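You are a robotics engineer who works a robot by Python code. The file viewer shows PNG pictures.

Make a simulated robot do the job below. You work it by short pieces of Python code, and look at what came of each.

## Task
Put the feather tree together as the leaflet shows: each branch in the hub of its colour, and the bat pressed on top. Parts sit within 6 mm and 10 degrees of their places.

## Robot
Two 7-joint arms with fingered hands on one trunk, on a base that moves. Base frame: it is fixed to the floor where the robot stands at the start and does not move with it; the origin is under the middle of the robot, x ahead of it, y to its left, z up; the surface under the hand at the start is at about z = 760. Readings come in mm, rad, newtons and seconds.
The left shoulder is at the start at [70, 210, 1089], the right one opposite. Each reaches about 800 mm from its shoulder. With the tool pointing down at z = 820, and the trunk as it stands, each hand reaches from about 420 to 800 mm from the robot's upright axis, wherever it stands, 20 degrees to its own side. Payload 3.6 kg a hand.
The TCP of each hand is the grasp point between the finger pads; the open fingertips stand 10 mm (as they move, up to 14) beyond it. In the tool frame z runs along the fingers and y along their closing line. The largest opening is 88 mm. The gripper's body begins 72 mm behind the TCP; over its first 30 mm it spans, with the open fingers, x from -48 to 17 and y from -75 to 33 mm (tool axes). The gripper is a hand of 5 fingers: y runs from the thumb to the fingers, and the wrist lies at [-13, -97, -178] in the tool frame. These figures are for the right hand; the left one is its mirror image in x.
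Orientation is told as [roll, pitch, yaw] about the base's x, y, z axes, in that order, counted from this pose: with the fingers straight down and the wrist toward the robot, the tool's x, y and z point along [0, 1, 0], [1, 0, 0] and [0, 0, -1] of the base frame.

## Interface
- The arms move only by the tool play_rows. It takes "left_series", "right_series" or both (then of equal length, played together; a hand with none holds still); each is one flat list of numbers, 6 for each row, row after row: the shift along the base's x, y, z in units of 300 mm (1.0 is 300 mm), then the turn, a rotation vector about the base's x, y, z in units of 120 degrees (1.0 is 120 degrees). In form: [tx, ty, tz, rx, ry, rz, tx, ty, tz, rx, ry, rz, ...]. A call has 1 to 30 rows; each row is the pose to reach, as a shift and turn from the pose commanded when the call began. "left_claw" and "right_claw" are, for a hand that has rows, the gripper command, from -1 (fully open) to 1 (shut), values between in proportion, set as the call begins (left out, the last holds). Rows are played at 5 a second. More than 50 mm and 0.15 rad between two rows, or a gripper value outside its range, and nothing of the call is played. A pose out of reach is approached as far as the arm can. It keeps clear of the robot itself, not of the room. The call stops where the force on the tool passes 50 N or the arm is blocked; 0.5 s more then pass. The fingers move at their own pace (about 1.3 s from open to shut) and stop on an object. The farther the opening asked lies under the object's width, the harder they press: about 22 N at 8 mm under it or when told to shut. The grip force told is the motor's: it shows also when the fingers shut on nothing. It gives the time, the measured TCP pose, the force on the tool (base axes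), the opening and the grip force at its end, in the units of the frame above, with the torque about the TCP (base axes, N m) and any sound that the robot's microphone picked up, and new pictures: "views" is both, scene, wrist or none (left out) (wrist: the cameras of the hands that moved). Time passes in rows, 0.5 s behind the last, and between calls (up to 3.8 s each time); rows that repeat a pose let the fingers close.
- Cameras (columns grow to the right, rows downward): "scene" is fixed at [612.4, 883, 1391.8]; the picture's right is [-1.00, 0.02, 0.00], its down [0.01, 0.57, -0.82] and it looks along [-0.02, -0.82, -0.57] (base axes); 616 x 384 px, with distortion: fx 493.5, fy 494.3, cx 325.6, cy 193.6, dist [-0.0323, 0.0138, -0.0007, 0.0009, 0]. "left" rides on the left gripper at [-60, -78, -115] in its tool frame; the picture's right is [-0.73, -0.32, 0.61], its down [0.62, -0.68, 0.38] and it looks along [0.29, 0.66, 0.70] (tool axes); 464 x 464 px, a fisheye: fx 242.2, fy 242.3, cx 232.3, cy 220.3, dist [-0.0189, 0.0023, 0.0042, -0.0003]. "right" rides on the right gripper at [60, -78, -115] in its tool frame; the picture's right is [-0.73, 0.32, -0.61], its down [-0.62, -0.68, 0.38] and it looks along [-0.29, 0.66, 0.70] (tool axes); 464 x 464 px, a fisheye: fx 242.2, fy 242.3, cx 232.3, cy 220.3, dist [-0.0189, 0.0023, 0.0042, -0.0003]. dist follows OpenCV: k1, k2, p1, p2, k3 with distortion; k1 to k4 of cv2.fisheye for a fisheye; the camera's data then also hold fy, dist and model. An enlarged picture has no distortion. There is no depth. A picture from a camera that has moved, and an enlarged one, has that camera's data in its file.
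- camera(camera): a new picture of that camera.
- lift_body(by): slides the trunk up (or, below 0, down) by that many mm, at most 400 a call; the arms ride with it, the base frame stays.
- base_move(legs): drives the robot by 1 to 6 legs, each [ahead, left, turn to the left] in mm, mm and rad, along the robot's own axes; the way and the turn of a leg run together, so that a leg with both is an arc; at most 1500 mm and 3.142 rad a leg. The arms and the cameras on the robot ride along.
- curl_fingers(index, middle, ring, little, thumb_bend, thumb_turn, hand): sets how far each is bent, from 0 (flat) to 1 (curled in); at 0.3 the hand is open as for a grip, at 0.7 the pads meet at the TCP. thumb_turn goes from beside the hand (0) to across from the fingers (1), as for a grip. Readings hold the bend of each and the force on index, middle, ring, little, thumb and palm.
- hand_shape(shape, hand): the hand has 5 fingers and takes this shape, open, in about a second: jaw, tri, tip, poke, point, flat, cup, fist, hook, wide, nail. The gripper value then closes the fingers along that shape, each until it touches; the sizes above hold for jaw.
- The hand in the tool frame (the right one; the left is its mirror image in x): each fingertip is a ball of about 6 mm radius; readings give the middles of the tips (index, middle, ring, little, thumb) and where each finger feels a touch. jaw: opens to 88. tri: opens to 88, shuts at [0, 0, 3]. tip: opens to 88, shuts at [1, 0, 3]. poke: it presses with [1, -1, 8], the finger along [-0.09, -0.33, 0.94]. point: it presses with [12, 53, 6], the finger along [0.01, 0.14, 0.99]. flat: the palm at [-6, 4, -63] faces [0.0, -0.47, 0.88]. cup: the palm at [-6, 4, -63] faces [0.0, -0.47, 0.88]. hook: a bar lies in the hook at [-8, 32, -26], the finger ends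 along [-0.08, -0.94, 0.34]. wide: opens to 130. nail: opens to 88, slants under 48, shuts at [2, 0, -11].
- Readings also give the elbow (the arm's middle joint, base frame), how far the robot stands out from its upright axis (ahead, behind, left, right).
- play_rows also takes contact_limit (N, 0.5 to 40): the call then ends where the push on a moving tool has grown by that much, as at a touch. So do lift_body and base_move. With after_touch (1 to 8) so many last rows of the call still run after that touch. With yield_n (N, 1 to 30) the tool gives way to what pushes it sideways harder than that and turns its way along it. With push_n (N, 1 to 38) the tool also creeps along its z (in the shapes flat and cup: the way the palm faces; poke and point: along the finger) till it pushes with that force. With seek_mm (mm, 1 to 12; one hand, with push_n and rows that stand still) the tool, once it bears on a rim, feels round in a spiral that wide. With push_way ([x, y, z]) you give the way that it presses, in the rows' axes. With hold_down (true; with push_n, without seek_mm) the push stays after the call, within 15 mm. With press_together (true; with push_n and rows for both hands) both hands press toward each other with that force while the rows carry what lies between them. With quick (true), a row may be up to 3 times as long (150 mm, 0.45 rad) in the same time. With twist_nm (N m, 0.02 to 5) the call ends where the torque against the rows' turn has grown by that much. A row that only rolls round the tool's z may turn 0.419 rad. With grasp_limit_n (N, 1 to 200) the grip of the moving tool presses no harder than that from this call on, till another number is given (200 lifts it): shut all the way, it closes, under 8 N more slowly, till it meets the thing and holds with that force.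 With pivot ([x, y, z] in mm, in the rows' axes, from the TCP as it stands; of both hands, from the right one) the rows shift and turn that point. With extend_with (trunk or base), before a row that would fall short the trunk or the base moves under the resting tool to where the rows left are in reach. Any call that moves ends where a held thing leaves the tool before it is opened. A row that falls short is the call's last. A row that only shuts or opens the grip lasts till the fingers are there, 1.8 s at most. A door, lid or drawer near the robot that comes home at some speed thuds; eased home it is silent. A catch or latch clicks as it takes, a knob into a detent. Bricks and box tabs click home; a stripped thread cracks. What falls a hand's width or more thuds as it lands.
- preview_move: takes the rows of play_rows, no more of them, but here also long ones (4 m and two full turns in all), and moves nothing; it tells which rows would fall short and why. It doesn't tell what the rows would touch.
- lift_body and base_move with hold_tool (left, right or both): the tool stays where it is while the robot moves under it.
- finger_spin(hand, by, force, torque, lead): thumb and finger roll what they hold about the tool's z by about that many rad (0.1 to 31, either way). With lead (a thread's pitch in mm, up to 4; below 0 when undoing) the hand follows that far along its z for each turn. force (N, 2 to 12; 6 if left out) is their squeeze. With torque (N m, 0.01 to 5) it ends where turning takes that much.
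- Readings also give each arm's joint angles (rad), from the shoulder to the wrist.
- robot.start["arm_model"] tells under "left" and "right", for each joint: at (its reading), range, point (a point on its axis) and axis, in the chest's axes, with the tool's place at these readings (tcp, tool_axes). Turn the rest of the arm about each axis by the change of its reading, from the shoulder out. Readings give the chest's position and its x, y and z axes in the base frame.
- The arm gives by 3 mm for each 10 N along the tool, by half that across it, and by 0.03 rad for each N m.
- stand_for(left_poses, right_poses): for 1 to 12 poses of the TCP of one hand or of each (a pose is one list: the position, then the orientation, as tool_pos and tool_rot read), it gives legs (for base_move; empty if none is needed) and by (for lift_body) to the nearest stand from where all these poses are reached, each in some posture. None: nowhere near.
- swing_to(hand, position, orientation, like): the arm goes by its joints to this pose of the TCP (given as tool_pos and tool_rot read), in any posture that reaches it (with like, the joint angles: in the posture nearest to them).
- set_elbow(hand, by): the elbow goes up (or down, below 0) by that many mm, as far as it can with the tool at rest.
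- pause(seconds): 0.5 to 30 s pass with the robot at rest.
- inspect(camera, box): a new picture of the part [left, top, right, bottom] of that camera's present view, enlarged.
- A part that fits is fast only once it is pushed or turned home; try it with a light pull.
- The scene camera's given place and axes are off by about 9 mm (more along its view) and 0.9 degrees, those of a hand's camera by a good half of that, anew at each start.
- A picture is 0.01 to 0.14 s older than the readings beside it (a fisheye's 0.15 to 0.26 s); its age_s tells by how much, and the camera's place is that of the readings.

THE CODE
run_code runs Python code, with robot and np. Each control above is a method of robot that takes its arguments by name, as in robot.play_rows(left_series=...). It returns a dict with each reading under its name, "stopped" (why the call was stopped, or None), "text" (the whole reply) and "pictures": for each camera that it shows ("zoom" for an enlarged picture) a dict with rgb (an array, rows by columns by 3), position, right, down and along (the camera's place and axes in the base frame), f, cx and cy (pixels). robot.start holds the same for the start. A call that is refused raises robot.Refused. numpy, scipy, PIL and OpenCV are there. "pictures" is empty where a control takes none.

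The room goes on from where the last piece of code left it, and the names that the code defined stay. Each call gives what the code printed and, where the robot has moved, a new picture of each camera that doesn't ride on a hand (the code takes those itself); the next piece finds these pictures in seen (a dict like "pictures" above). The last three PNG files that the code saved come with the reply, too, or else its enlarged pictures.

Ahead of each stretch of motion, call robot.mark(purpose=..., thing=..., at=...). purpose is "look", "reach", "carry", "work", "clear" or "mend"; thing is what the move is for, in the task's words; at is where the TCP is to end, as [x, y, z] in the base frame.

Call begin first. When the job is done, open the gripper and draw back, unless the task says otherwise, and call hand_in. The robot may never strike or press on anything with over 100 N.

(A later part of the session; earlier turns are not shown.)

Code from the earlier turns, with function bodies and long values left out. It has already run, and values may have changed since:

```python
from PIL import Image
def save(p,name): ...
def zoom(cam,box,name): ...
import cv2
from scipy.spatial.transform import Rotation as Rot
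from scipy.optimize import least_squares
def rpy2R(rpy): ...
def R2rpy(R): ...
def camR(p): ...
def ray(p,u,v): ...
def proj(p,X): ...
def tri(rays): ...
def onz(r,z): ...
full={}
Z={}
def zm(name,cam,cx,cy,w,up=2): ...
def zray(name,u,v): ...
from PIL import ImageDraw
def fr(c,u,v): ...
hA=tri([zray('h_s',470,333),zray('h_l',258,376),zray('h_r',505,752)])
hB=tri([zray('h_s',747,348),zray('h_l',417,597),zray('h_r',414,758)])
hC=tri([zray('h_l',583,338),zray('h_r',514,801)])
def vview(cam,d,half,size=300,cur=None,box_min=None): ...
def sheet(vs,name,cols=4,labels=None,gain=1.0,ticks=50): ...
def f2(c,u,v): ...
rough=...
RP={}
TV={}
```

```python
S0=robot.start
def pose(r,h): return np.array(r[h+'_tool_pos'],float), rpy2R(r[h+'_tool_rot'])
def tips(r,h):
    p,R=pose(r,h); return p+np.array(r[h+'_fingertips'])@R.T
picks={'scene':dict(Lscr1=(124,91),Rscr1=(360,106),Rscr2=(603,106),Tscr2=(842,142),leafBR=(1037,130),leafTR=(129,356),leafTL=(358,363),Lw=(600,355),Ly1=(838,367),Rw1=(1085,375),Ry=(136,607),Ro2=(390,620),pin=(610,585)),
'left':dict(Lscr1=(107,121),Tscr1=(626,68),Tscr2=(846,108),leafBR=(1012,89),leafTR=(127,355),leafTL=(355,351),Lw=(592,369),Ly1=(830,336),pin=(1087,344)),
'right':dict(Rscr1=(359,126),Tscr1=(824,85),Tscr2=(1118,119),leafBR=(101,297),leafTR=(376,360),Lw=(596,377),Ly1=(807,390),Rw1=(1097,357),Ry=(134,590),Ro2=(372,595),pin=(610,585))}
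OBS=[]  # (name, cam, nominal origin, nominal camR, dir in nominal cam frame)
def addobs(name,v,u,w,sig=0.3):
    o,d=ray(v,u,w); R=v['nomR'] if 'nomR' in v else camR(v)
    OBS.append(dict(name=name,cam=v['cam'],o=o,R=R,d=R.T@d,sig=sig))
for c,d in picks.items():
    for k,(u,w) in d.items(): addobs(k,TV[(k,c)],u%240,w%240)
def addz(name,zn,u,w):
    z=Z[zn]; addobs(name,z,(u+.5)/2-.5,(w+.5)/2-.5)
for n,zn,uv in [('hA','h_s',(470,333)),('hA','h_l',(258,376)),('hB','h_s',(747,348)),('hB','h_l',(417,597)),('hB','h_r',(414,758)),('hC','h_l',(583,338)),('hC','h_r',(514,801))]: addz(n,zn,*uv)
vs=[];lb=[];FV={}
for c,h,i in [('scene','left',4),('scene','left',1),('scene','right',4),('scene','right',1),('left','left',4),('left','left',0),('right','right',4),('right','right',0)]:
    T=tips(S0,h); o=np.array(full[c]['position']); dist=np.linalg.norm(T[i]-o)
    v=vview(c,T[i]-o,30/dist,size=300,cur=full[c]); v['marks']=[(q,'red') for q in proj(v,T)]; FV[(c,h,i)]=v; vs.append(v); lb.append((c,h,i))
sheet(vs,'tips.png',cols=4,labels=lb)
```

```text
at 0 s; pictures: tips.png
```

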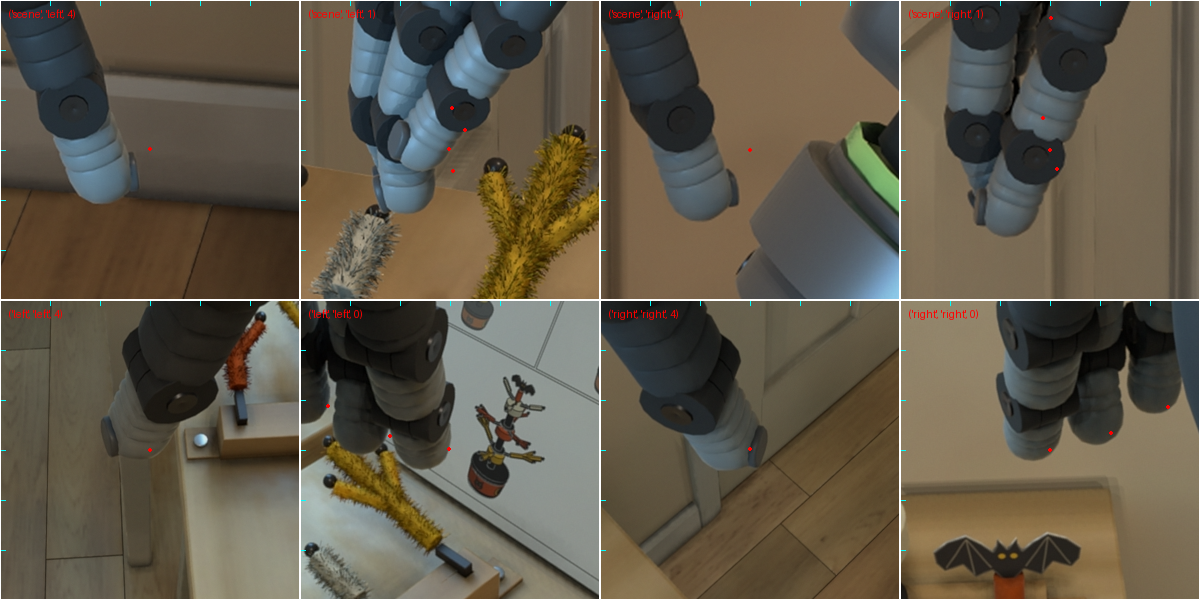

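```python
KNOWN={}
def addknown(name,X,v,u,w,sig=0.8):
    KNOWN[name]=np.array(X); addobs(name,v,u,w,sig)
TL=tips(S0,'left');TR=tips(S0,'right')
addknown('tL4',TL[4],FV[('scene','left',4)],101,173)
addknown('tL2',TL[2],FV[('scene','left',1)],105,184,1.0)
addknown('tR4',TR[4],FV[('scene','right',4)],102,190)
addknown('tR0',TR[0],FV[('scene','right',1)],114,207,1.0)
addknown('tL4',TL[4],FV[('left','left',4)],138,128,0.6)
addknown('tL0',TL[0],FV[('left','left',0)],120,139,0.6)
addknown('tR4',TR[4],FV[('right','right',4)],130,140,0.6)
addknown('tR0',TR[0],FV[('right','right',0)],133,132,0.6)
CAMS=['scene','left','right']
CAL={c:np.zeros(6) for c in CAMS}
PRI={'scene':np.array([5,5,8,.01,.01,.01]),'left':np.array([2.5,2.5,4,.006,.006,.006]),'right':np.array([2.5,2.5,4,.006,.006,.006])}
def cray(ob,cal=None):
    c=(cal or CAL)[ob['cam']]
    return ob['o']+ob['R']@c[:3], ob['R']@Rot.from_rotvec(c[3:]).apply(ob['d'])
PTS={}
def BA(verbose=True):
    names=sorted({o['name'] for o in OBS if o['name'] not in KNOWN and sum(q['name']==o['name'] for q in OBS)>1})
    obs=[o for o in OBS if o['name'] in names or o['name'] in KNOWN]
    X0=[tri([cray(o) for o in obs if o['name']==n])[0] for n in names]
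    def res(x,full=False):
        cal={c:x[6*i:6*i+6] for i,c in enumerate(CAMS)}; P={n:x[18+3*i:21+3*i] for i,n in enumerate(names)}; P.update(KNOWN)
        r=[]
        for o in obs:
            a,d=cray(o,cal); e=np.cross(P[o['name']]-a,d); r.append(e if full else e/o['sig'])
        if full: return r
        return np.concatenate(r+[cal[c]/PRI[c] for c in CAMS])
    s=least_squares(res,np.concatenate([CAL[c] for c in CAMS]+X0),x_scale='jac')
    for i,c in enumerate(CAMS): CAL[c]=s.x[6*i:6*i+6]
    for i,n in enumerate(names): PTS[n]=s.x[18+3*i:21+3*i]
    C=np.linalg.inv(s.jac.T@s.jac); sd=np.sqrt(np.diag(C))
    if verbose:
        for i,c in enumerate(CAMS): print(c,CAL[c][:3],np.degrees(CAL[c][3:]),'sd',sd[6*i:6*i+3],np.degrees(sd[6*i+3:6*i+6]))
        rr=res(s.x,True)
        for i,n in enumerate(names): print(n,PTS[n],'sd',sd[18+3*i:21+3*i],[(o['cam'][0],round(float(np.linalg.norm(e)),2)) for o,e in zip(obs,rr) if o['name']==n])
        print([(o['name'],o['cam'][0],round(float(np.linalg.norm(e)),2)) for o,e in zip(obs,rr) if o['name'] in KNOWN])
BA()
```

```text
scene [ 6.53  4.52 -4.88] [ 0.53  0.19 -0.2 ] sd [1.78 1.62 2.26] [0.1  0.13 0.16]
left [ 4.89 -4.79 -1.4 ] [-0.43 -0.12  0.21] sd [0.51 0.65 0.58] [0.17 0.14 0.1 ]
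right [-1.26  3.7  -1.34] [-0.16 -0.1   0.33] sd [0.56 0.66 0.64] [0.16 0.15 0.09]
Lscr1 [570.63 350.92 765.02] sd [1.05 0.93 1.01] [('s', 0.01), ('l', 0.01)]
Lw [717.9  356.59 800.39] sd [1.11 0.97 1.1 ] [('s', 0.08), ('l', 0.08), ('r', 0.01)]
Ly1 [787.55 383.72 811.88] sd [1.22 1.06 1.23] [('s', 0.1), ('l', 0.15), ('r', 0.06)]
Ro2 [ 604.13 -183.39  806.41] sd [0.93 0.67 1.05] [('s', 0.01), ('r', 0.01)]
Rscr1 [425.4  -22.2  764.87] sd [0.92 0.62 0.95] [('s', 0.04), ('r', 0.04)]
Rw1 [427.17 -86.31 800.59] sd [0.84 0.59 0.93] [('s', 0.02), ('r', 0.02)]
Ry [ 502.21 -169.62  811.97] sd [0.84 0.63 0.97] [('s', 0.07), ('r', 0.07)]
Tscr1 [780.83 -61.88 764.22] sd [1.33 0.71 1.41] [('l', 0.1), ('r', 0.1)]
Tscr2 [ 702.67 -261.46  764.66] sd [1.19 0.92 1.36] [('s', 0.05), ('l', 0.04), ('r', 0.05)]
hA [604.   138.6  864.49] sd [0.74 0.56 0.81] [('s', 0.03), ('l', 0.03)]
hB [574.61 142.04 864.58] sd [0.7  0.52 0.7 ] [('s', 0.11), ('l', 0.08), ('r', 0.18)]
hC [586.59 114.93 864.76] sd [0.76 0.52 0.86] [('l', 0.24), ('r', 0.24)]
leafBR [705.04  18.2  770.68] sd [1.07 0.62 1.08] [('s', 0.04), ('l', 0.09), ('r', 0.09)]
leafTL [ 991.35  348.42 1024.31] sd [1.42 1.05 1.62] [('s', 0.11), ('l', 0.11)]
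leafTR [ 838.9   -43.23 1024.46] sd [0.97 0.61 1.16] [('s', 0.04), ('l', 0.09), ('r', 0.08)]
pin [ 741.82 -161.63  867.11] sd [0.97 0.67 1.13] [('s', 0.07), ('l', 0.04), ('r', 0.07)]
[('tL4', 's', 0.67), ('tL2', 's', 0.61), ('tR4', 's', 0.3), ('tR0', 's', 0.67), ('tL4', 'l', 0.45), ('tL0', 'l', 0.65), ('tR4', 'r', 0.31), ('tR0', 'r', 0.51)]
at 0 s; pictures: none, as the robot has not moved
```

```python
def calv(v):
    """calibrated copy of a (virtual or real) picture"""
    c=CAL[v['cam']]; Rn=v['nomR'] if 'nomR' in v else camR(v)
    Q=Rn@Rot.from_rotvec(c[3:]).as_matrix()@Rn.T
    w=dict(v); w['position']=np.array(v['position'])+Rn@c[:3]
    for k in('right','down','along'): w[k]=Q@np.array(v[k])
    w['raw']=v; return w
def cur(cam):
    p=dict(robot.camera(camera=cam)['pictures'][cam]); p['cam']=cam; return p
def look(cam,X,span,size=400,p=None):
    p=p or cur(cam); pc=calv(p); X=np.array(X,float)
    d=X-pc['position']; dist=np.linalg.norm(d)
    dn=camR(p)@(camR(pc).T@d)
    return calv(vview(cam,dn,span/2/dist,size=size,cur=p))
def ortho(v,c,span,size=400,z=None):
    """top view on plane z: picture right = -y, up = +x"""
    c=np.array(c,float); s=span/size; k=(size-1)/2
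    uu,vv=np.meshgrid(np.arange(size),np.arange(size))
    P=np.stack([c[0]-(vv-k)*s,c[1]-(uu-k)*s,np.full(uu.shape,c[2])],-1)
    q=proj(v,P.reshape(-1,3)).reshape(size,size,2).astype(np.float32)
    return dict(rgb=cv2.remap(v['rgb'],q[...,0],q[...,1],cv2.INTER_CUBIC),c=c,s=s,k=k)
def opt(o,u,w): return np.array([o['c'][0]-(w-o['k'])*o['s'],o['c'][1]-(u-o['k'])*o['s'],o['c'][2]])
def opx(o,P): P=np.atleast_2d(P); return np.stack([o['k']-(P[:,1]-o['c'][1])/o['s'],o['k']-(P[:,0]-o['c'][0])/o['s']],1)
for c in full: full[c]=dict(full[c]); full[c]['cam']=c
fc={c:calv(full[c]) for c in full}
def g2(c,u,v): return ray(fc[c],(u+.5)/2-.5,(v+.5)/2-.5)
BR={}
for k,d in dict(Ly1=dict(scene=(463,576),left=(495,447)),Lw=dict(scene=(521,592),left=(500,497)),Ly2=dict(scene=(582,609),left=(505,553)),Lo=dict(scene=(646,627),left=(509,613)),
 Rw1=dict(scene=(769,372),right=(72,523)),Ro1=dict(scene=(727,361),right=(127,492)),Ry=dict(scene=(685,354),right=(181,462)),Rw2=dict(scene=(644,346),right=(232,435)),Ro2=dict(scene=(604,338),right=(279,410))).items():
    X,e=tri([g2(c,*uv) for c,uv in d.items()]); BR[k]=X; print(k,X,np.round(e,1))
V={}
for k in ['Ly1','Lw','Ly2','Lo']:
    for c in ['scene','left','right']:
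        try: V[k,c]=look(c,BR[k]+[3,9,3],50,300,full[c])
        except Exception as e: print(k,c,e); V[k,c]=dict(rgb=np.zeros((300,300,3),np.uint8))
sheet([V[k,c] for c in ['scene','left','right'] for k in ['Ly1','Lw','Ly2','Lo']],'a.png',cols=4,gain=1.4)
for k in ['Rw1','Ro1','Ry','Rw2','Ro2']:
    for c in ['scene','right','left']:
        try: V[k,c]=look(c,BR[k]+[-3,-9,3],50,300,full[c])
        except Exception as e: print(k,c,e); V[k,c]=dict(rgb=np.zeros((300,300,3),np.uint8))
sheet([V[k,c] for c in ['scene','right','left'] for k in ['Rw1','Ro1','Ry','Rw2','Ro2']],'b.png',cols=5,gain=1.4)
```

```text
Ly1 [748.73 282.46 788.8 ] [0.5 0.5]
Lw [697.88 301.32 788.28] [0.5 0.5]
Ly2 [646.2  320.83 787.82] [0.6 0.6]
Lo [594.36 341.06 787.91] [0.3 0.3]
Rw1 [449.56 -31.22 788.03] [0.3 0.3]
Ro1 [495.  -50.5 790.7] [0.4 0.4]
Ry [541.75 -68.34 789.32] [0.3 0.3]
Rw2 [588.29 -86.38 789.27] [0.5 0.5]
Ro2 [ 634.98 -103.7   790.02] [0.5 0.5]
Lo right -2 is not a number from 0 to 464
Rw1 left 471 is not a number from 0 to 464
at 0 s; pictures: a.png, b.png
```

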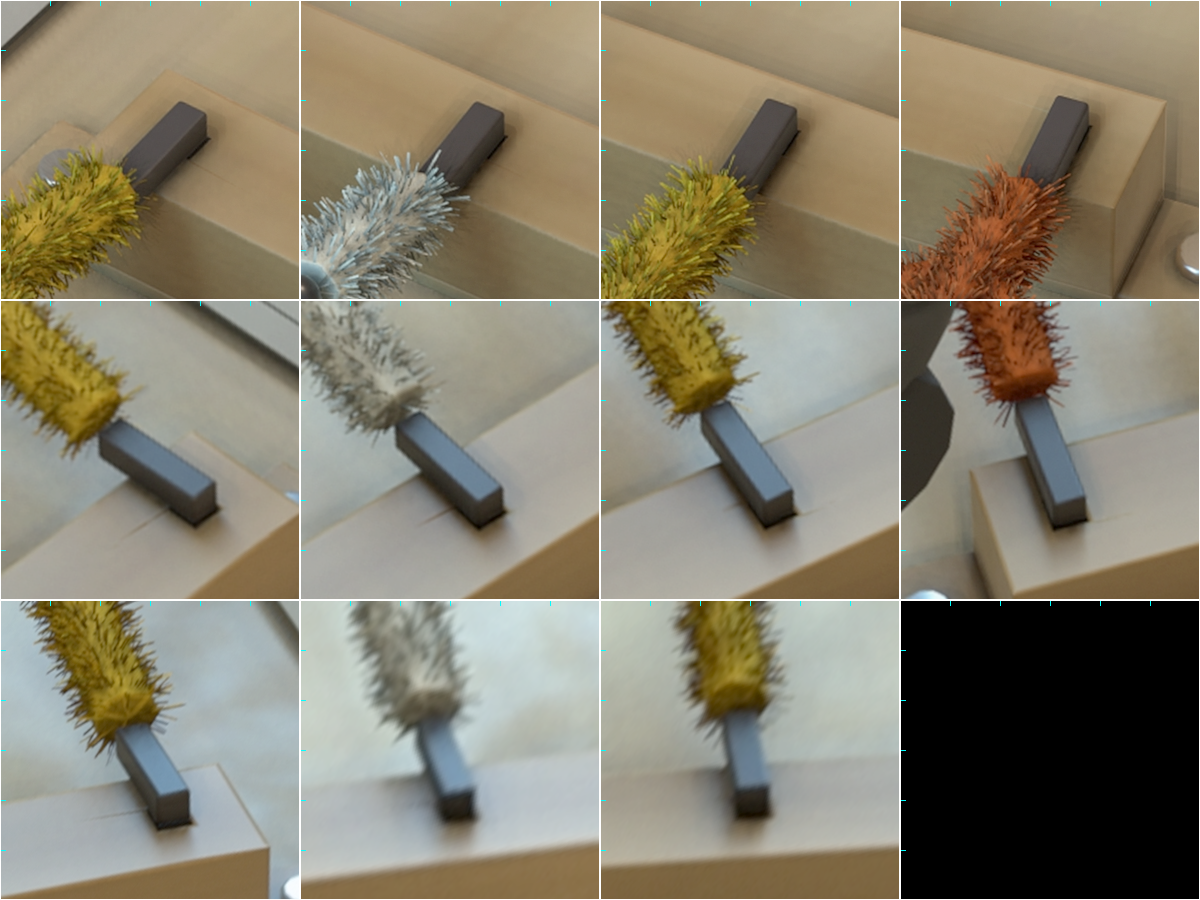

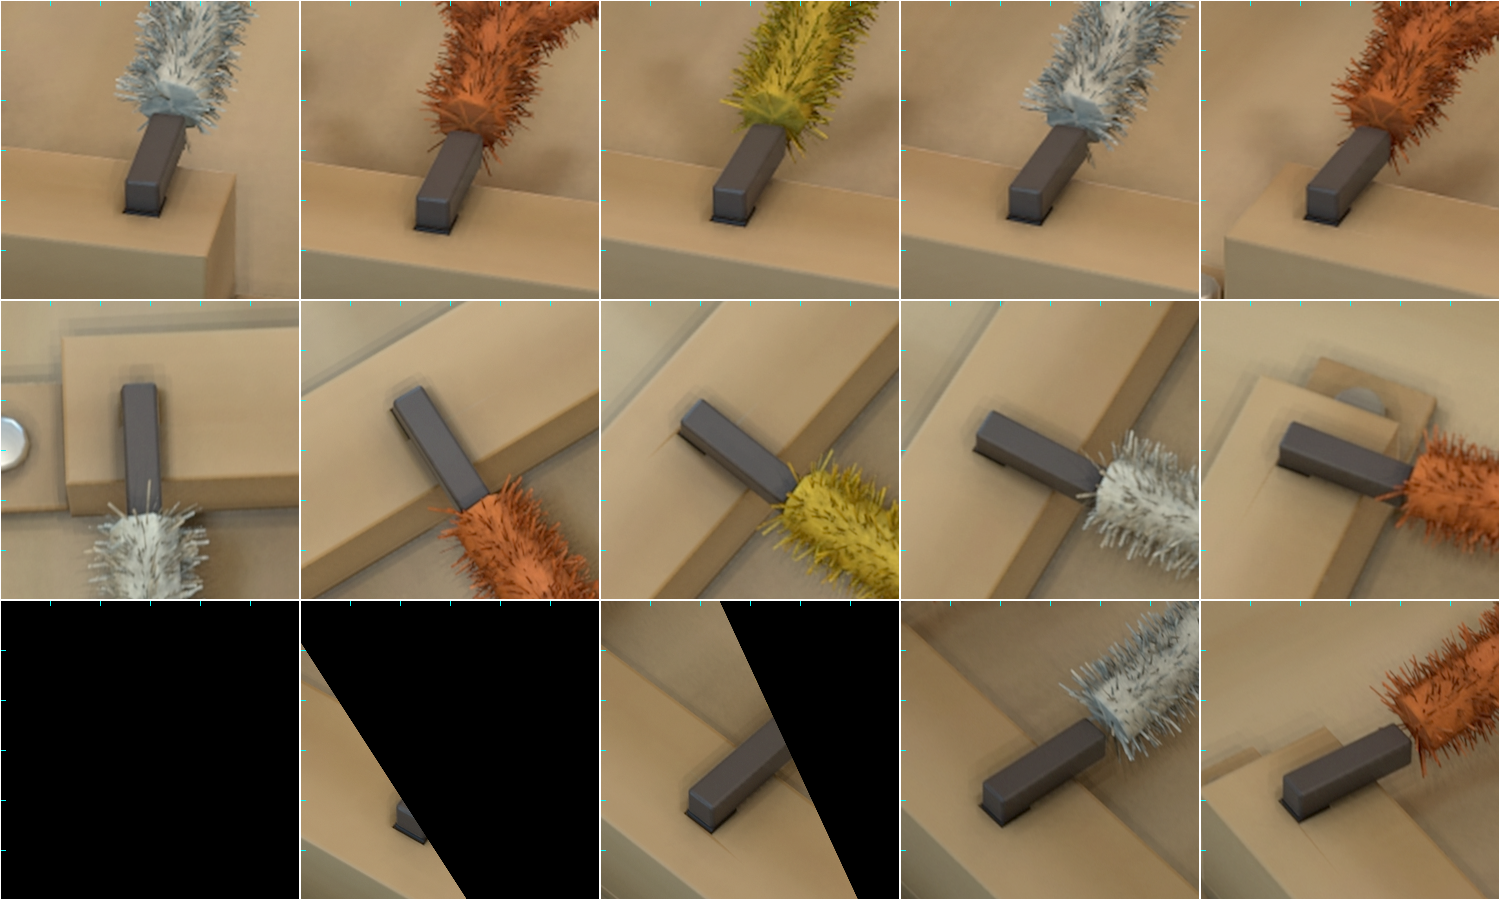

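```python
def T(k,**kw):
    X,e=tri([ray(V[k,c],u%300,w%300) for c,(u,w) in kw.items()]); return X,np.round(e,2)
back={}
for k,kw in dict(Ly1=dict(scene=(194,107),left=(206,491),right=(174,793)),Lw=dict(scene=(490,107),left=(490,493),right=(458,791)),Ly2=dict(scene=(785,102),left=(780,494),right=(753,787)),Lo=dict(scene=(1073,98),left=(1070,499)),
 Rw1=dict(scene=(143,183),right=(139,384)),Ro1=dict(scene=(432,199),right=(408,394)),Ry=dict(scene=(730,191),right=(692,410),left=(700,800)),Rw2=dict(scene=(1025,190),right=(985,421),left=(992,792)),Ro2=dict(scene=(1322,190),right=(1287,432),left=(1291,787))).items():
    back[k],e=T(k,**kw); print(k,back[k],e)
print('front Ly1',T('Ly1',left=(110,425),right=(132,727)))
print('front Ro2',T('Ro2',left=(1404,731),scene=(1374,128)))
print('rack corner L',T('Lo',scene=(1166,102),left=(1013,594)),T('Lo',scene=(1114,208),left=(971,469)),T('Ly1',scene=(168,70),left=(191,433),right=(219,765)))
print('rack corner R',T('Rw1',scene=(206,257),right=(63,337)),T('Rw1',scene=(235,175),right=(68,484)),T('Ro2',scene=(1224,238),right=(1261,376)))
for k,t in [('Ly1','Ly1'),('Lw','Lw'),('Rw1','Rw1'),('Ry','Ry'),('Ro2','Ro2')]:
    d=PTS[t]-back[k]; print(k,np.degrees(np.arctan2(d[1],d[0])),np.hypot(*d[:2]),d[2])
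for a,b in [('Ly1','Lo'),('Rw1','Ro2')]:
    d=back[a]-back[b]; print(np.degrees(np.arctan2(d[1],d[0])),np.linalg.norm(d))
hub0=(PTS['hA']+PTS['hB']+PTS['hC'])/3; print(hub0)
for k in ['hA','hB','hC']:
    d=PTS[k]-hub0; print(k,np.degrees(np.arctan2(d[1],d[0])),np.hypot(*d[:2]))
vs=[look(c,hub0,70,500,full[c]) for c in CAMS]
os_=[ortho(v,hub0,60,500) for v in vs]
sheet(vs+os_,'a.png',cols=3)
HV=vs
```

```text
Ly1 [746.96 279.53 791.39] [0.09 0.14 0.05]
Lw [695.65 299.81 791.4 ] [0.03 0.41 0.43]
Ly2 [644.28 319.53 791.73] [0.32 0.57 0.33]
Lo [593.31 339.72 792.04] [0.12 0.12]
Rw1 [449.37 -29.16 791.41] [0.06 0.06]
Ro1 [496.07 -47.58 791.43] [0.03 0.03]
Ry [542.69 -65.65 791.25] [0.15 0.11 0.13]
Rw2 [589.48 -83.72 791.21] [0.15 0.12 0.12]
Ro2 [ 636.11 -101.91  791.13] [0.14 0.2  0.22]
front Ly1 (array([755.32, 300.48, 790.42]), array([0.21, 0.21]))
front Ro2 (array([ 627.89, -123.24,  790.64]), array([0.06, 0.06]))
rack corner L (array([577.32, 334.56, 785.27]), array([0.03, 0.03])) (array([586.78, 358.38, 785.31]), array([0.22, 0.22])) (array([752.71, 280.01, 797.2 ]), array([1.82, 4.49, 4.08]))
rack corner R (array([441.38, -14.65, 785.36]), array([0.12, 0.12])) (array([432.08, -38.75, 785.12]), array([0.01, 0.01])) (array([651.89, -96.64, 784.64]), array([0.16, 0.16]))
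Ly1 68.71104353720847 111.81529609131745 20.488019117457952
Lw 68.60284164950075 60.99057497425371 8.98489047658768
Rw1 -111.23100573033145 61.31040222891073 9.177705759687228
Ry -111.27037279452075 111.5748200965681 20.714252402196166
Ro2 -111.4253203043788 87.53476640042327 15.286305300744289
-21.392342056473883 165.02210318666982
158.71536082691702 200.40581522096122
[588.4  131.85 864.61]
hA 23.38066883771181 16.996102775742667
hB 143.5510261089584 17.140578448921453
hC -96.11270725174425 17.02483221796713
at 0 s; pictures: a.png
```

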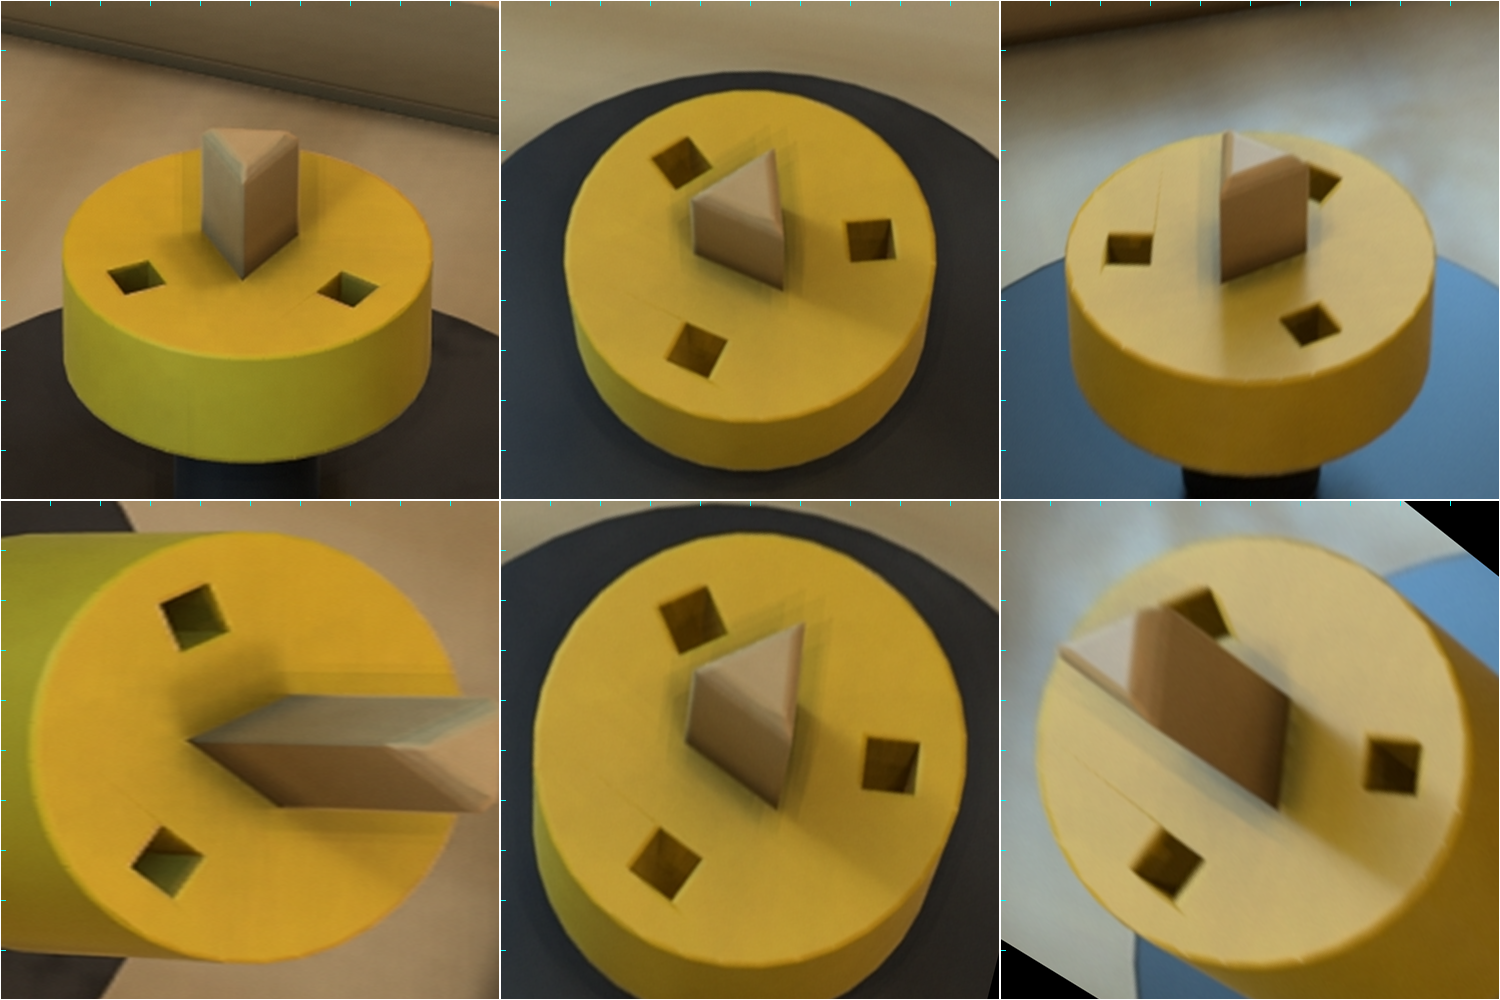

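```python
oh,e=tri([g2('left',743,166),g2('right',362,291)]);print(oh,e)
wh,e=tri([g2('left',803,141),g2('right',406,352),g2('scene',515,279)]);print(wh,e)
bt,e=tri([g2('left',864,150),g2('right',432,432),g2('scene',543,277)]);print(bt,e)
PV={}
for n,X in [('o',oh-[0,0,15]),('w',wh-[0,0,20]),('b',bt)]:
    for c in CAMS: PV[n,c]=look(c,X,100,500,full[c])
sheet([PV['o',c] for c in CAMS]+[PV['w',c] for c in CAMS],'a.png',cols=3,gain=1.5)
sheet([PV['b',c] for c in CAMS],'b.png',cols=3,gain=1.5)
```

```text
[765.39 -89.86 839.47] [np.float64(1.5504373408916403), np.float64(1.5504373408912886)]
[ 741.02 -159.84  838.83] [np.float64(0.74096627401179), np.float64(1.2314126475117462), np.float64(0.553221015525004)]
[ 714.07 -229.71  803.44] [np.float64(2.5444647492024726), np.float64(0.922105060772285), np.float64(1.6599708154640884)]
at 0 s; pictures: a.png, b.png
```

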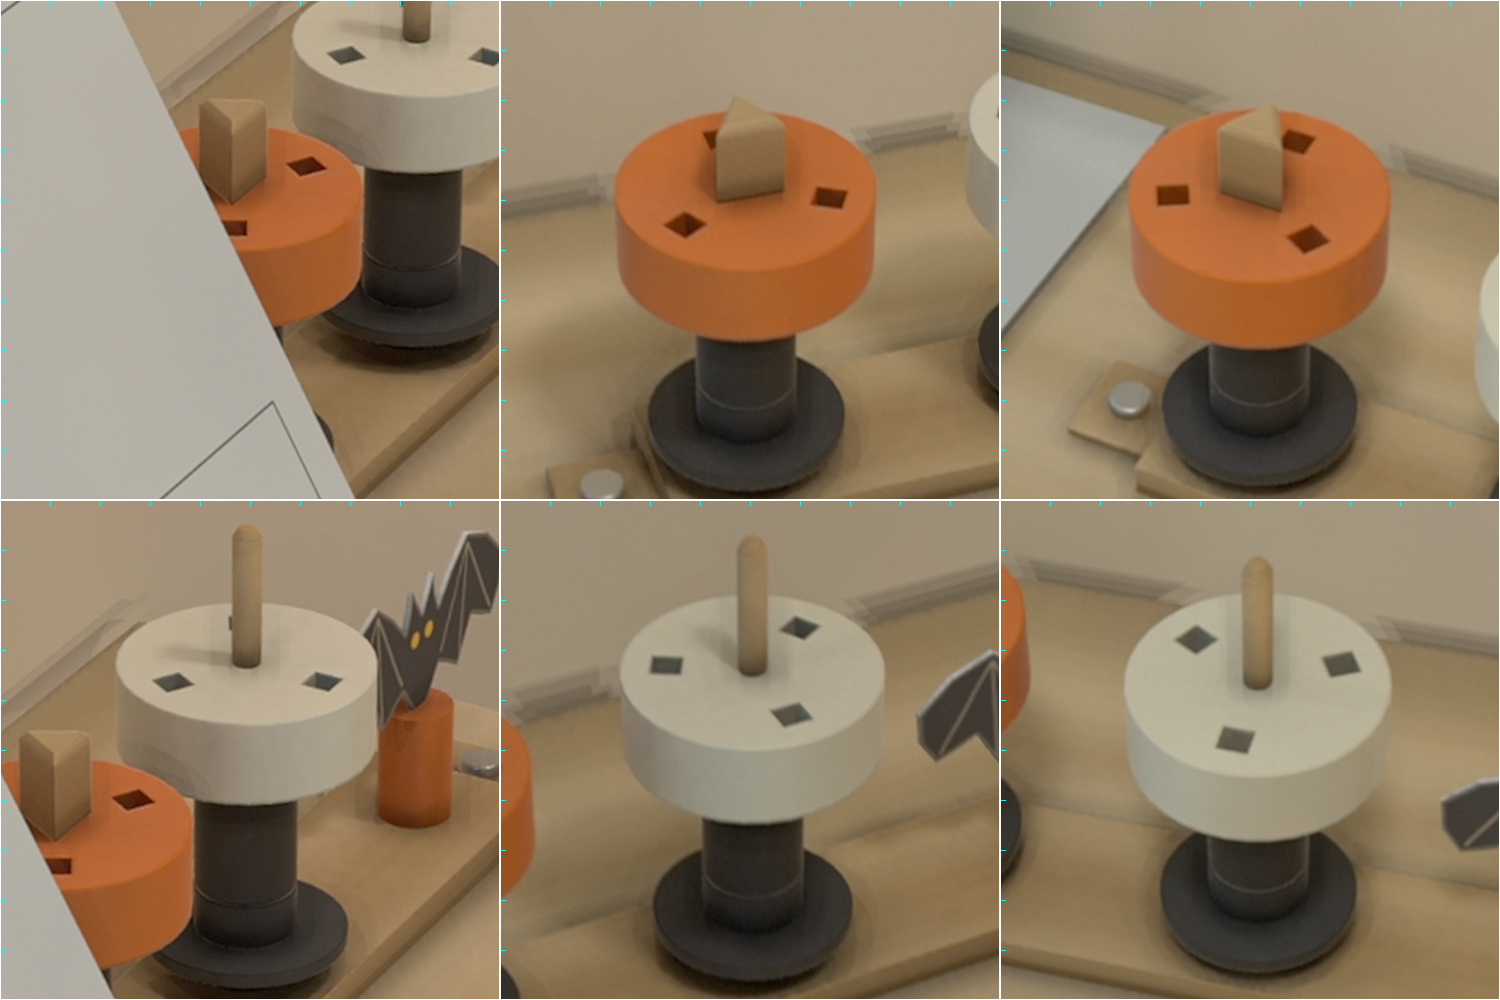

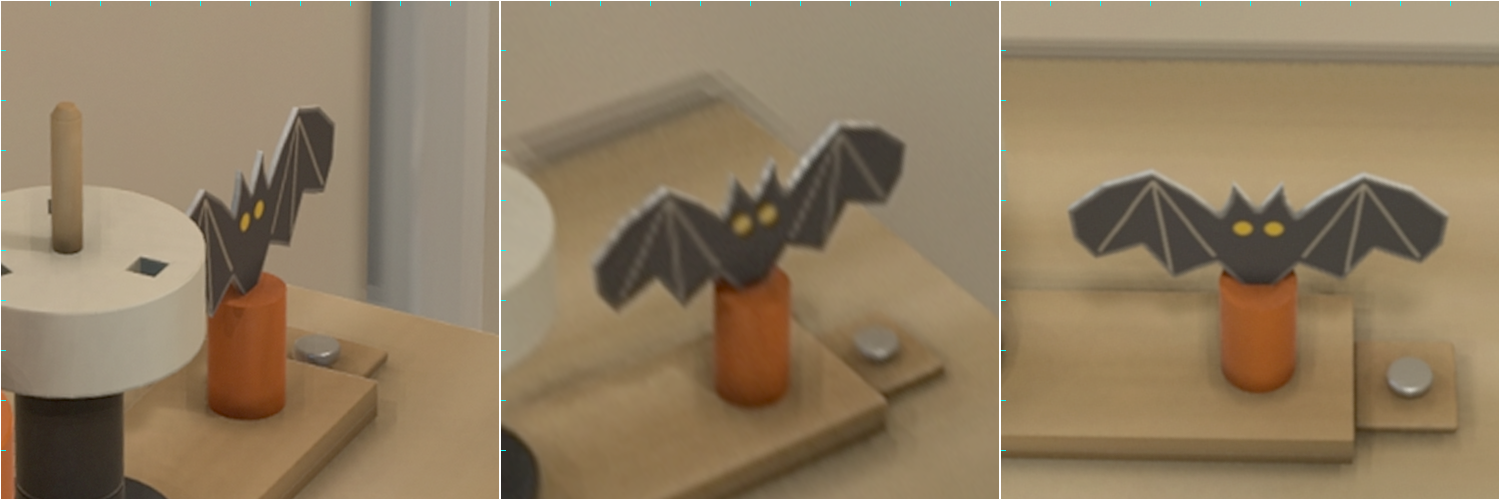

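```python
def T2(D,k,s,**kw):
    X,e=tri([ray(D[k,c],u%s,w%s) for c,(u,w) in kw.items()]); return X,np.round(e,2)
O=[T2(PV,'o',500,left=(685,225),right=(1172,195)),T2(PV,'o',500,scene=(305,166),left=(829,198),right=(1309,239))]
O.append((onz(ray(PV['o','right'],297,142),O[1][0][2]),0))
W=[T2(PV,'w',500,scene=(172,683),left=(666,665),right=(1195,639)),T2(PV,'w',500,scene=(322,681),left=(791,715),right=(1235,740)),T2(PV,'w',500,left=(799,627),right=(1341,664))]
for Hs in(O,W):
    c=np.mean([h[0] for h in Hs],0); print('centre',c)
    for h in Hs: d=h[0]-c; print(h,np.degrees(np.arctan2(d[1],d[0])),np.hypot(*d[:2]))
ohub=np.mean([h[0] for h in O],0); whub=np.mean([h[0] for h in W],0)
print('o tri base',T2(PV,'o',500,scene=(232,202),left=(718,201),right=(1221,190)),T2(PV,'o',500,left=(784,192),right=(1281,209)))
print('bat eyes',T2(PV,'b',500,scene=(245,222),left=(742,225),right=(1243,228)),T2(PV,'b',500,scene=(259,209),left=(767,215),right=(1274,229)))
print('bat wing peaks',T2(PV,'b',500,scene=(203,192),left=(665,189),right=(1152,173)),T2(PV,'b',500,scene=(299,109),left=(840,124),right=(1364,176)))
print('bat wing tips',T2(PV,'b',500,left=(596,262),right=(1070,210)),T2(PV,'b',500,scene=(333,124),left=(904,145),right=(1447,214)))
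print('tray corner',T2(PV,'b',500,scene=(377,380),left=(884,401),right=(1353,443)))
def circ(c,r,z,n=36):
    a=np.linspace(0,2*np.pi,n+1); return np.stack([c[0]+r*np.cos(a),c[1]+r*np.sin(a),np.full(n+1,z)],1)
def draw(v,polys,col='lime'):
    v=dict(v); L=list(v.get('lines',[]))
    for P in polys:
        q=proj(v,P); L+=[(q[i],q[i+1],col) for i in range(len(q)-1)]
    v['lines']=L; return v
def Rz(a): return Rot.from_euler('z',a,degrees=True).as_matrix()
def hubmodel(c,ang,pegang=None,tube=True):
    P=[circ(c,26,c[2]),circ(c,26,c[2]-18)]
    for k in range(3):
        P.append(c+np.array([[17+a*3.3,b*3.3,0] for a,b in[(-1,-1),(1,-1),(1,1),(-1,1),(-1,-1)]])@Rz(ang+120*k).T)
    if pegang is not None:
        for h in(0,16): P.append(c+np.array([Rz(pegang+120*k)@[7.5,0,h] for k in range(4)]))
    if tube: P+=[circ(c,10,c[2]-58),circ(c,19.5,c[2]-58),circ(c,19.5,c[2]-61)]
    return P
sheet([draw(PV['o',c],hubmodel(ohub,94,94)) for c in CAMS]+[draw(PV['w',c],hubmodel(whub,38)) for c in CAMS],'a.png',cols=3,gain=1.5)
```

```text
centre [768.89 -91.65 837.15]
(array([766.12, -74.59, 837.35]), array([0.08, 0.08])) 99.22423650578011 17.279700202772425
(array([ 755.94, -102.41,  837.05]), array([0.25, 0.04, 0.21])) -140.27856870452177 16.838375089248693
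(array([784.62, -97.94, 837.05]), 0) -21.823586728030662 16.935012104483402
centre [ 741.78 -161.57  837.19]
(array([ 755.09, -150.86,  837.16]), array([0.08, 0.15, 0.13])) 38.83181846340757 17.08462289614983
(array([ 725.83, -155.39,  837.22]), array([0.18, 0.11, 0.18])) 158.80206619976983 17.110511422495588
(array([ 744.43, -178.47,  837.18]), array([0.17, 0.17])) -81.10797051161856 17.105270138428697
o tri base (array([767.84, -84.08, 837.83]), array([0.1 , 0.1 , 0.08])) (array([762.74, -96.34, 837.67]), array([0.33, 0.33]))
bat eyes (array([ 714.72, -228.59,  809.72]), array([0.1 , 0.17, 0.13])) (array([ 712.46, -234.26,  809.77]), array([0.18, 0.26, 0.23]))
bat wing peaks (array([ 721.52, -212.39,  824.55]), array([0.18, 0.44, 0.26])) (array([ 706.14, -250.48,  824.82]), array([0.18, 0.2 , 0.05]))
bat wing tips (array([ 727.01, -196.87,  814.37]), array([0.26, 0.26])) (array([ 700.52, -266.15,  813.78]), array([0.14, 0.29, 0.25]))
tray corner (array([ 688.61, -242.87,  767.14]), array([0.48, 0.5 , 0.78]))
at 0 s; pictures: a.png
```

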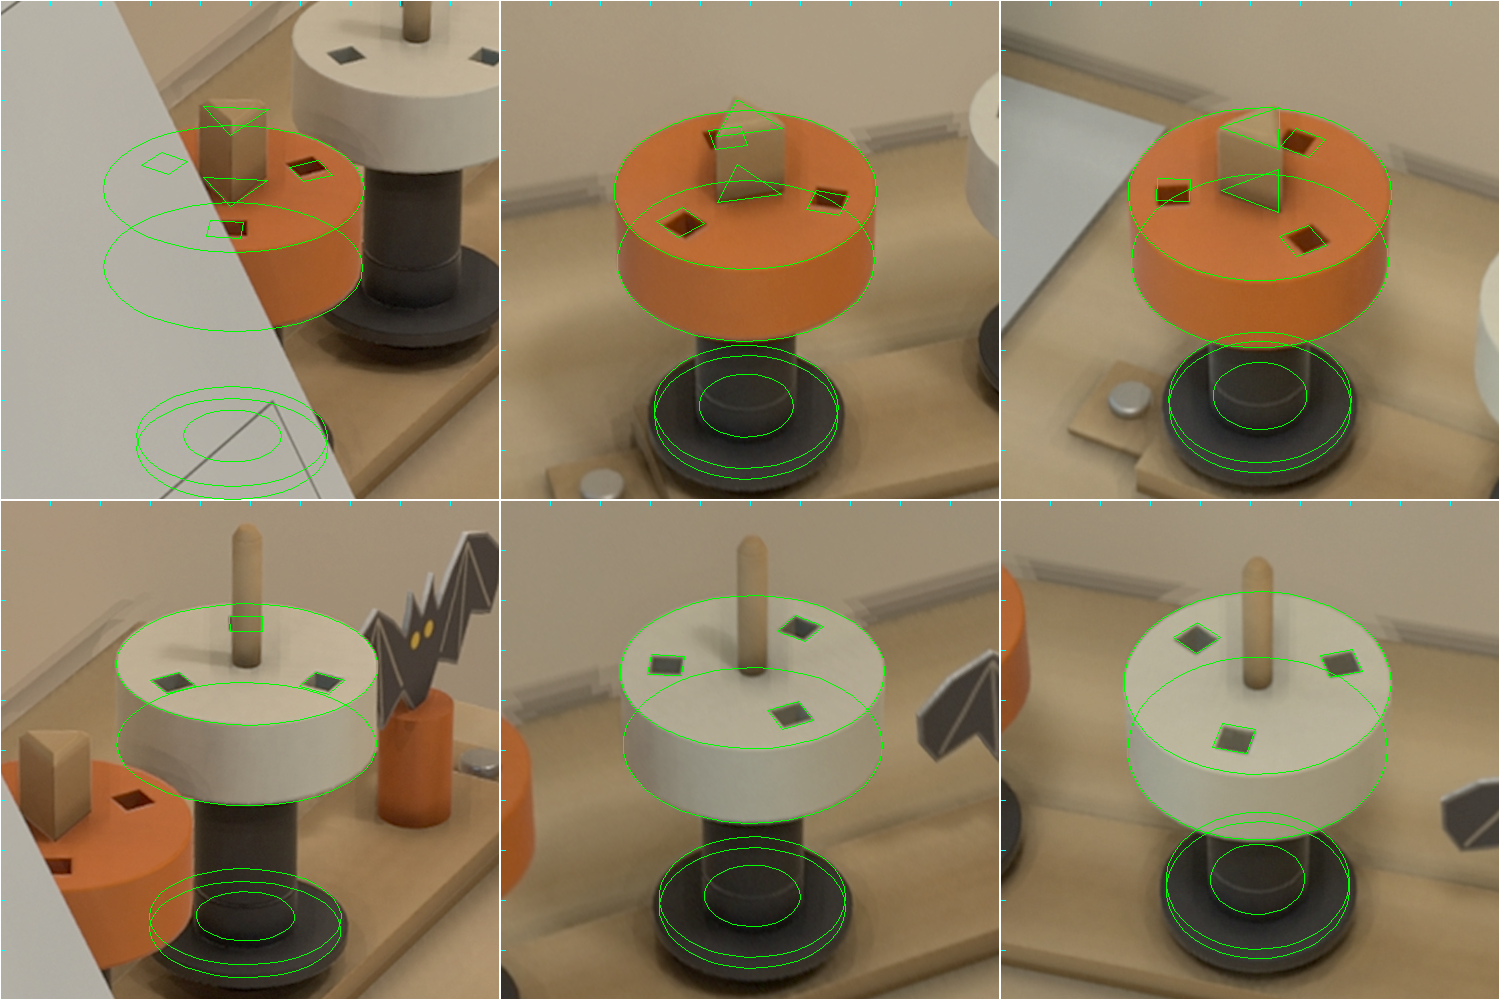

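```python
print('table corner',tri([g2('left',862,118),g2('right',494,453)]), onz(g2('right',494,453),760))
e1=Rz(-21.3)@[1,0,0]; e2=Rz(-21.3)@[0,1,0]
# rectify leaflet
A=PTS['leafTL'];B=PTS['leafTR'];ex=(B-A)/np.linalg.norm(B-A); d=PTS['leafBR']-B; ey=d-ex*(d@ex); ey/=np.linalg.norm(ey)
def onplane(r,P,n): o,d=r; return o+d*((P-o)@n)/(d@n)
n=np.cross(ex,ey); C=onplane(g2('left',616,310),A,n)
v=look('left',C,130,700,full['left'])
uu,vv=np.meshgrid(np.arange(500),np.arange(500)); P=C+((uu-250)*.2)[...,None]*ex+((vv-250)*.2)[...,None]*ey
q=proj(v,P.reshape(-1,3)).reshape(500,500,2).astype(np.float32); lv=dict(rgb=cv2.remap(v['rgb'],q[...,0],q[...,1],cv2.INTER_CUBIC))
C2=onplane(g2('left',532,268),A,n); v=look('left',C2,130,700,full['left']); P=C2+((uu-250)*.2)[...,None]*ex+((vv-250)*.2)[...,None]*ey
q=proj(v,P.reshape(-1,3)).reshape(500,500,2).astype(np.float32); lv2=dict(rgb=cv2.remap(v['rgb'],q[...,0],q[...,1],cv2.INTER_CUBIC))
C2=onplane(g2('left',445,388),A,n); v=look('left',C2,150,700,full['left']); P=C2+((uu-250)*.25)[...,None]*ex+((vv-250)*.25)[...,None]*ey
q=proj(v,P.reshape(-1,3)).reshape(500,500,2).astype(np.float32); lv3=dict(rgb=cv2.remap(v['rgb'],q[...,0],q[...,1],cv2.INTER_CUBIC))
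sheet([lv,lv2,lv3],'a.png',cols=3,gain=1.5)
# branch frames: origin peg axis at bar underside
BF={}
for k in back:
    a=68.65 if k[0]=='L' else -111.3
    o=back[k]+Rz(a)@[3,0,0]; o[2]=785.3; BF[k]=(o,a)
def branch_plane(k,cam):
    o,a=BF[k]; R=Rz(a); u=R@[np.cos(np.radians(13)),0,np.sin(np.radians(13))]; w=R@[0,1,0]; s0=o+R@[20,0,6.5]
    v=look(cam,s0+u*35,150,700,full[cam])
    uu,vv=np.meshgrid(np.arange(500),np.arange(500)); P=s0+((uu-100)*.25)[...,None]*u-((vv-250)*.25)[...,None]*w
    q=proj(v,P.reshape(-1,3)).reshape(500,500,2).astype(np.float32); return dict(rgb=cv2.remap(v['rgb'],q[...,0],q[...,1],cv2.INTER_CUBIC))
sheet([branch_plane(k,'right') for k in['Ry','Ro1','Rw1']],'b.png',cols=3,gain=1.3,ticks=40)
```

```text
table corner (array([ 769.31, -313.7 ,  778.79]), [np.float64(2.241519168550085), np.float64(2.2415191685499023)]) [ 790.76 -324.55  760.  ]
at 0 s; pictures: a.png, b.png
```

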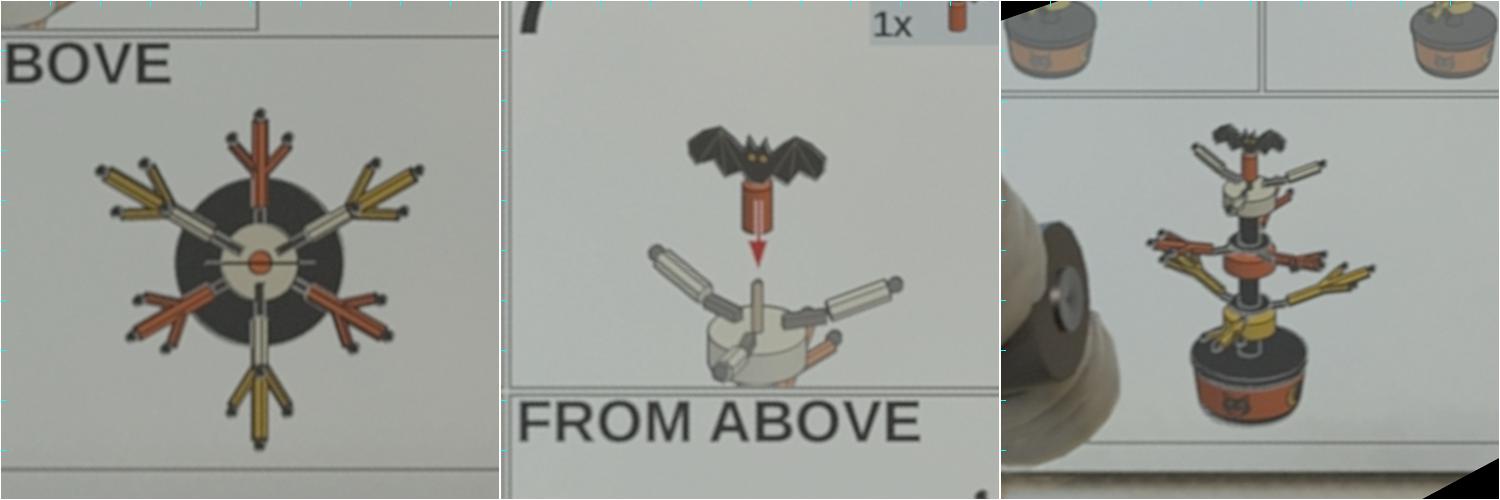

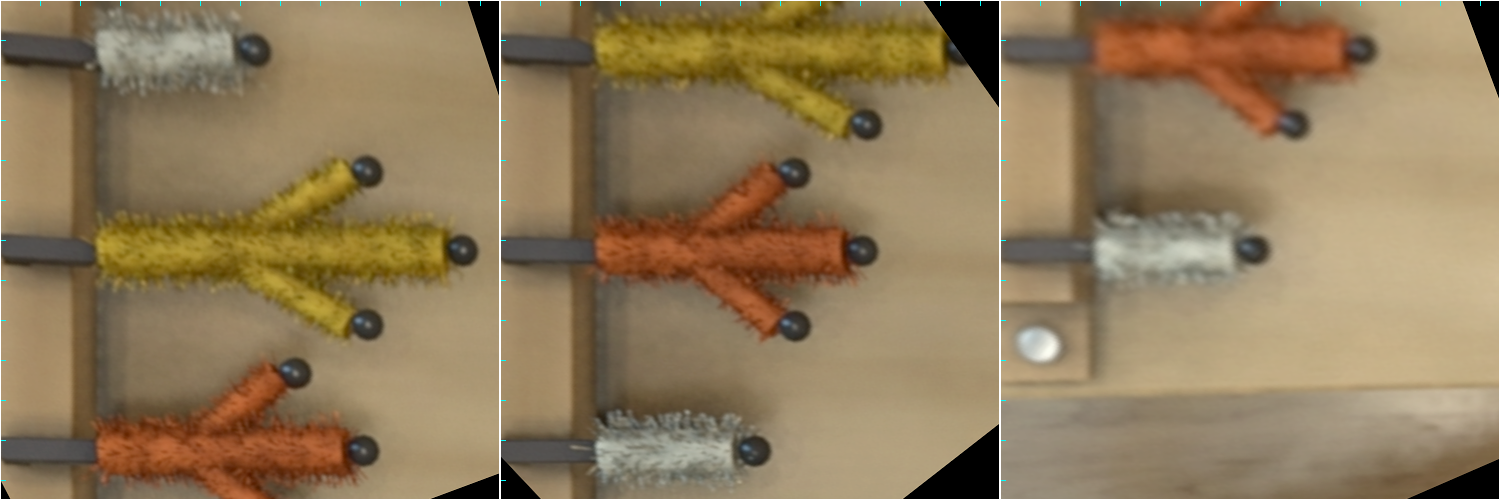

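```python
SL=np.radians(13)
def graspT(hand,s0=10,ztip=4,pitch=0,flip=False):
    """tool pose in branch frame"""
    t=np.array([np.cos(SL),0,np.sin(SL)]); n=np.array([-np.sin(SL),0,np.cos(SL)])
    x=t if (hand=='left')!=flip else -t; z=-n; y=np.cross(z,x); R=np.array([x,y,z]).T
    R=R@Rot.from_euler('x',pitch,degrees=True).as_matrix()
    return np.array([20,0,6.5])+s0*t-ztip*R[:,2],R
def at(o,a,G): return np.array(o)+Rz(a)@G[0],Rz(a)@G[1]
def hole(c,a): return np.array(c)+Rz(a)@[17,0,0]
def rows_from(P0,poses):
    out=[]
    for p,R in poses:
        out+=list((p-P0[0])/300)+list(Rot.from_matrix(R@P0[1].T).as_rotvec()/np.radians(120))
    return [float(x) for x in out]
NOW=S0
def prev(hand,poses):
    r=robot.preview_move(**{hand+'_series':rows_from(pose(NOW,hand),poses)}); return r
def up(P,h): return P[0]+[0,0,h],P[1]
hubs=[hub0,hub0+[0,0,70],hub0+[0,0,140]]
jobs=[('right','Ry',0,-96.4),('left','Ly1',0,23.6),('left','Ly2',0,143.6),('left','Lo',1,83.6),('right','Ro1',1,-156.4),('right','Ro2',1,-36.4),('left','Lw',2,23.6),('left','Lw',2,143.6),('right','Rw1',2,-96.4),('right','Rw2',2,23.6),('right','Rw2',2,143.6)]
for h,k,t,a in jobs:
    G=graspT(h); A=at(*BF[k],G); B=at(hole(hubs[t],a),a,G)
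    r=prev(h,[up(A,60),A,(A[0]*[1,1,0]+[0,0,B[0][2]+40],A[1]),up(B,40),B]); print(h,k,a,'|',r['text'])
print(r.keys())
```

```text
right Ry -96.4 | every row is in reach
right fingertips at the last pose, as now bent (base frame): [[631.0, 86.0, 876.0], [631.0, 72.0, 878.0], [629.0, 59.0, 884.0], [626.0, 50.0, 902.0], [532.0, 92.0, 878.0]]
left Ly1 23.6 | left hand would fall short: row 2 (row 2: the arm is stretched; short by 39.0 mm and 0.0 rad; another posture of the arm reaches the last pose; with extend_with the robot looks for a place from which the rows are in reach)
left fingertips at the last pose, as now bent (base frame): [[645.0, 104.0, 876.0], [659.0, 108.0, 878.0], [670.0, 113.0, 884.0], [678.0, 119.0, 902.0], [610.0, 196.0, 878.0]]
left Ly2 143.6 | every row is in reach
left fingertips at the last pose, as now bent (base frame): [[584.0, 196.0, 876.0], [573.0, 205.0, 878.0], [563.0, 213.0, 884.0], [554.0, 217.0, 902.0], [521.0, 119.0, 878.0]]
left Lo 83.6 | every row is in reach
left fingertips at the last pose, as now bent (base frame): [[641.0, 168.0, 946.0], [644.0, 181.0, 948.0], [645.0, 194.0, 954.0], [644.0, 203.0, 972.0], [543.0, 183.0, 948.0]]
right Ro1 -156.4 | right hand would fall short: row 4, 5 (row 4: the arm would meet the robot's body; short by 104.0 mm and 0.401 rad; no clear posture reaches the last pose from here; it does with the base 141.0 mm ahead and 141.0 to the left; it does with the tool turned by [0.471, -0.192, -0.087] rad about the base axes; with extend_with the robot looks for a place from which the rows are in reach)
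right fingertips at the last pose, as now bent (base frame): [[569.0, 71.0, 946.0], [556.0, 64.0, 948.0], [545.0, 59.0, 954.0], [535.0, 57.0, 972.0], [525.0, 160.0, 948.0]]
right Ro2 -36.4 | every row is in reach
right fingertips at the last pose, as now bent (base frame): [[649.0, 147.0, 946.0], [661.0, 140.0, 948.0], [672.0, 132.0, 954.0], [678.0, 125.0, 972.0], [594.0, 65.0, 948.0]]
left Lw 23.6 | every row is in reach
left fingertips at the last pose, as now bent (base frame): [[645.0, 104.0, 1016.0], [659.0, 108.0, 1018.0], [670.0, 113.0, 1024.0], [678.0, 119.0, 1042.0], [610.0, 196.0, 1018.0]]
left Lw 143.6 | left hand would fall short: row 4 (row 4: joint 3, 6 at its end (1 is at the shoulder); short by 5.0 mm and 0.035 rad; another posture of the arm reaches the last pose; with extend_with the robot looks for a place from which the rows are in reach)
left fingertips at the last pose, as now bent (base frame): [[584.0, 196.0, 1016.0], [573.0, 205.0, 1018.0], [563.0, 213.0, 1024.0], [554.0, 217.0, 1042.0], [521.0, 119.0, 1018.0]]
right Rw1 -96.4 | every row is in reach
right fingertips at the last pose, as now bent (base frame): [[631.0, 86.0, 1016.0], [631.0, 72.0, 1018.0], [629.0, 59.0, 1024.0], [626.0, 50.0, 1042.0], [532.0, 92.0, 1018.0]]
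right Rw2 23.6 | right hand would fall short: row 4, 5 (row 4: joint 6 at its end (1 is at the shoulder); short by 34.0 mm and 0.279 rad; no clear posture reaches the last pose from here; it does with the base 100.0 mm ahead and 0.0 to the left; it does with the tool turned by [0.209, -0.471, 0.0] rad about the base axes; with extend_with the robot looks for a place from which the rows are in reach)
right fingertips at the last pose, as now bent (base frame): [[605.0, 194.0, 1016.0], [618.0, 200.0, 1018.0], [629.0, 206.0, 1024.0], [639.0, 207.0, 1042.0], [649.0, 105.0, 1018.0]]
right Rw2 143.6 | right hand would fall short: row 4, 5 (row 4: joint 3, 6 at its end (1 is at the shoulder); short by 212.0 mm and 1.431 rad; no clear posture reaches the last pose from here; it does with the base 212.0 mm ahead and 212.0 to the left and the trunk moved by 150.0; with extend_with the robot looks for a place from which the rows are in reach)
right fingertips at the last pose, as now bent (base frame): [[525.0, 118.0, 1016.0], [513.0, 125.0, 1018.0], [502.0, 133.0, 1024.0], [496.0, 140.0, 1042.0], [580.0, 200.0, 1018.0]]
dict_keys(['stopped', 'text', 'right hand would fall short', 'right fingertips at the last pose, as now bent (base frame)', 'pictures'])
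at 0 s; pictures: scene
```

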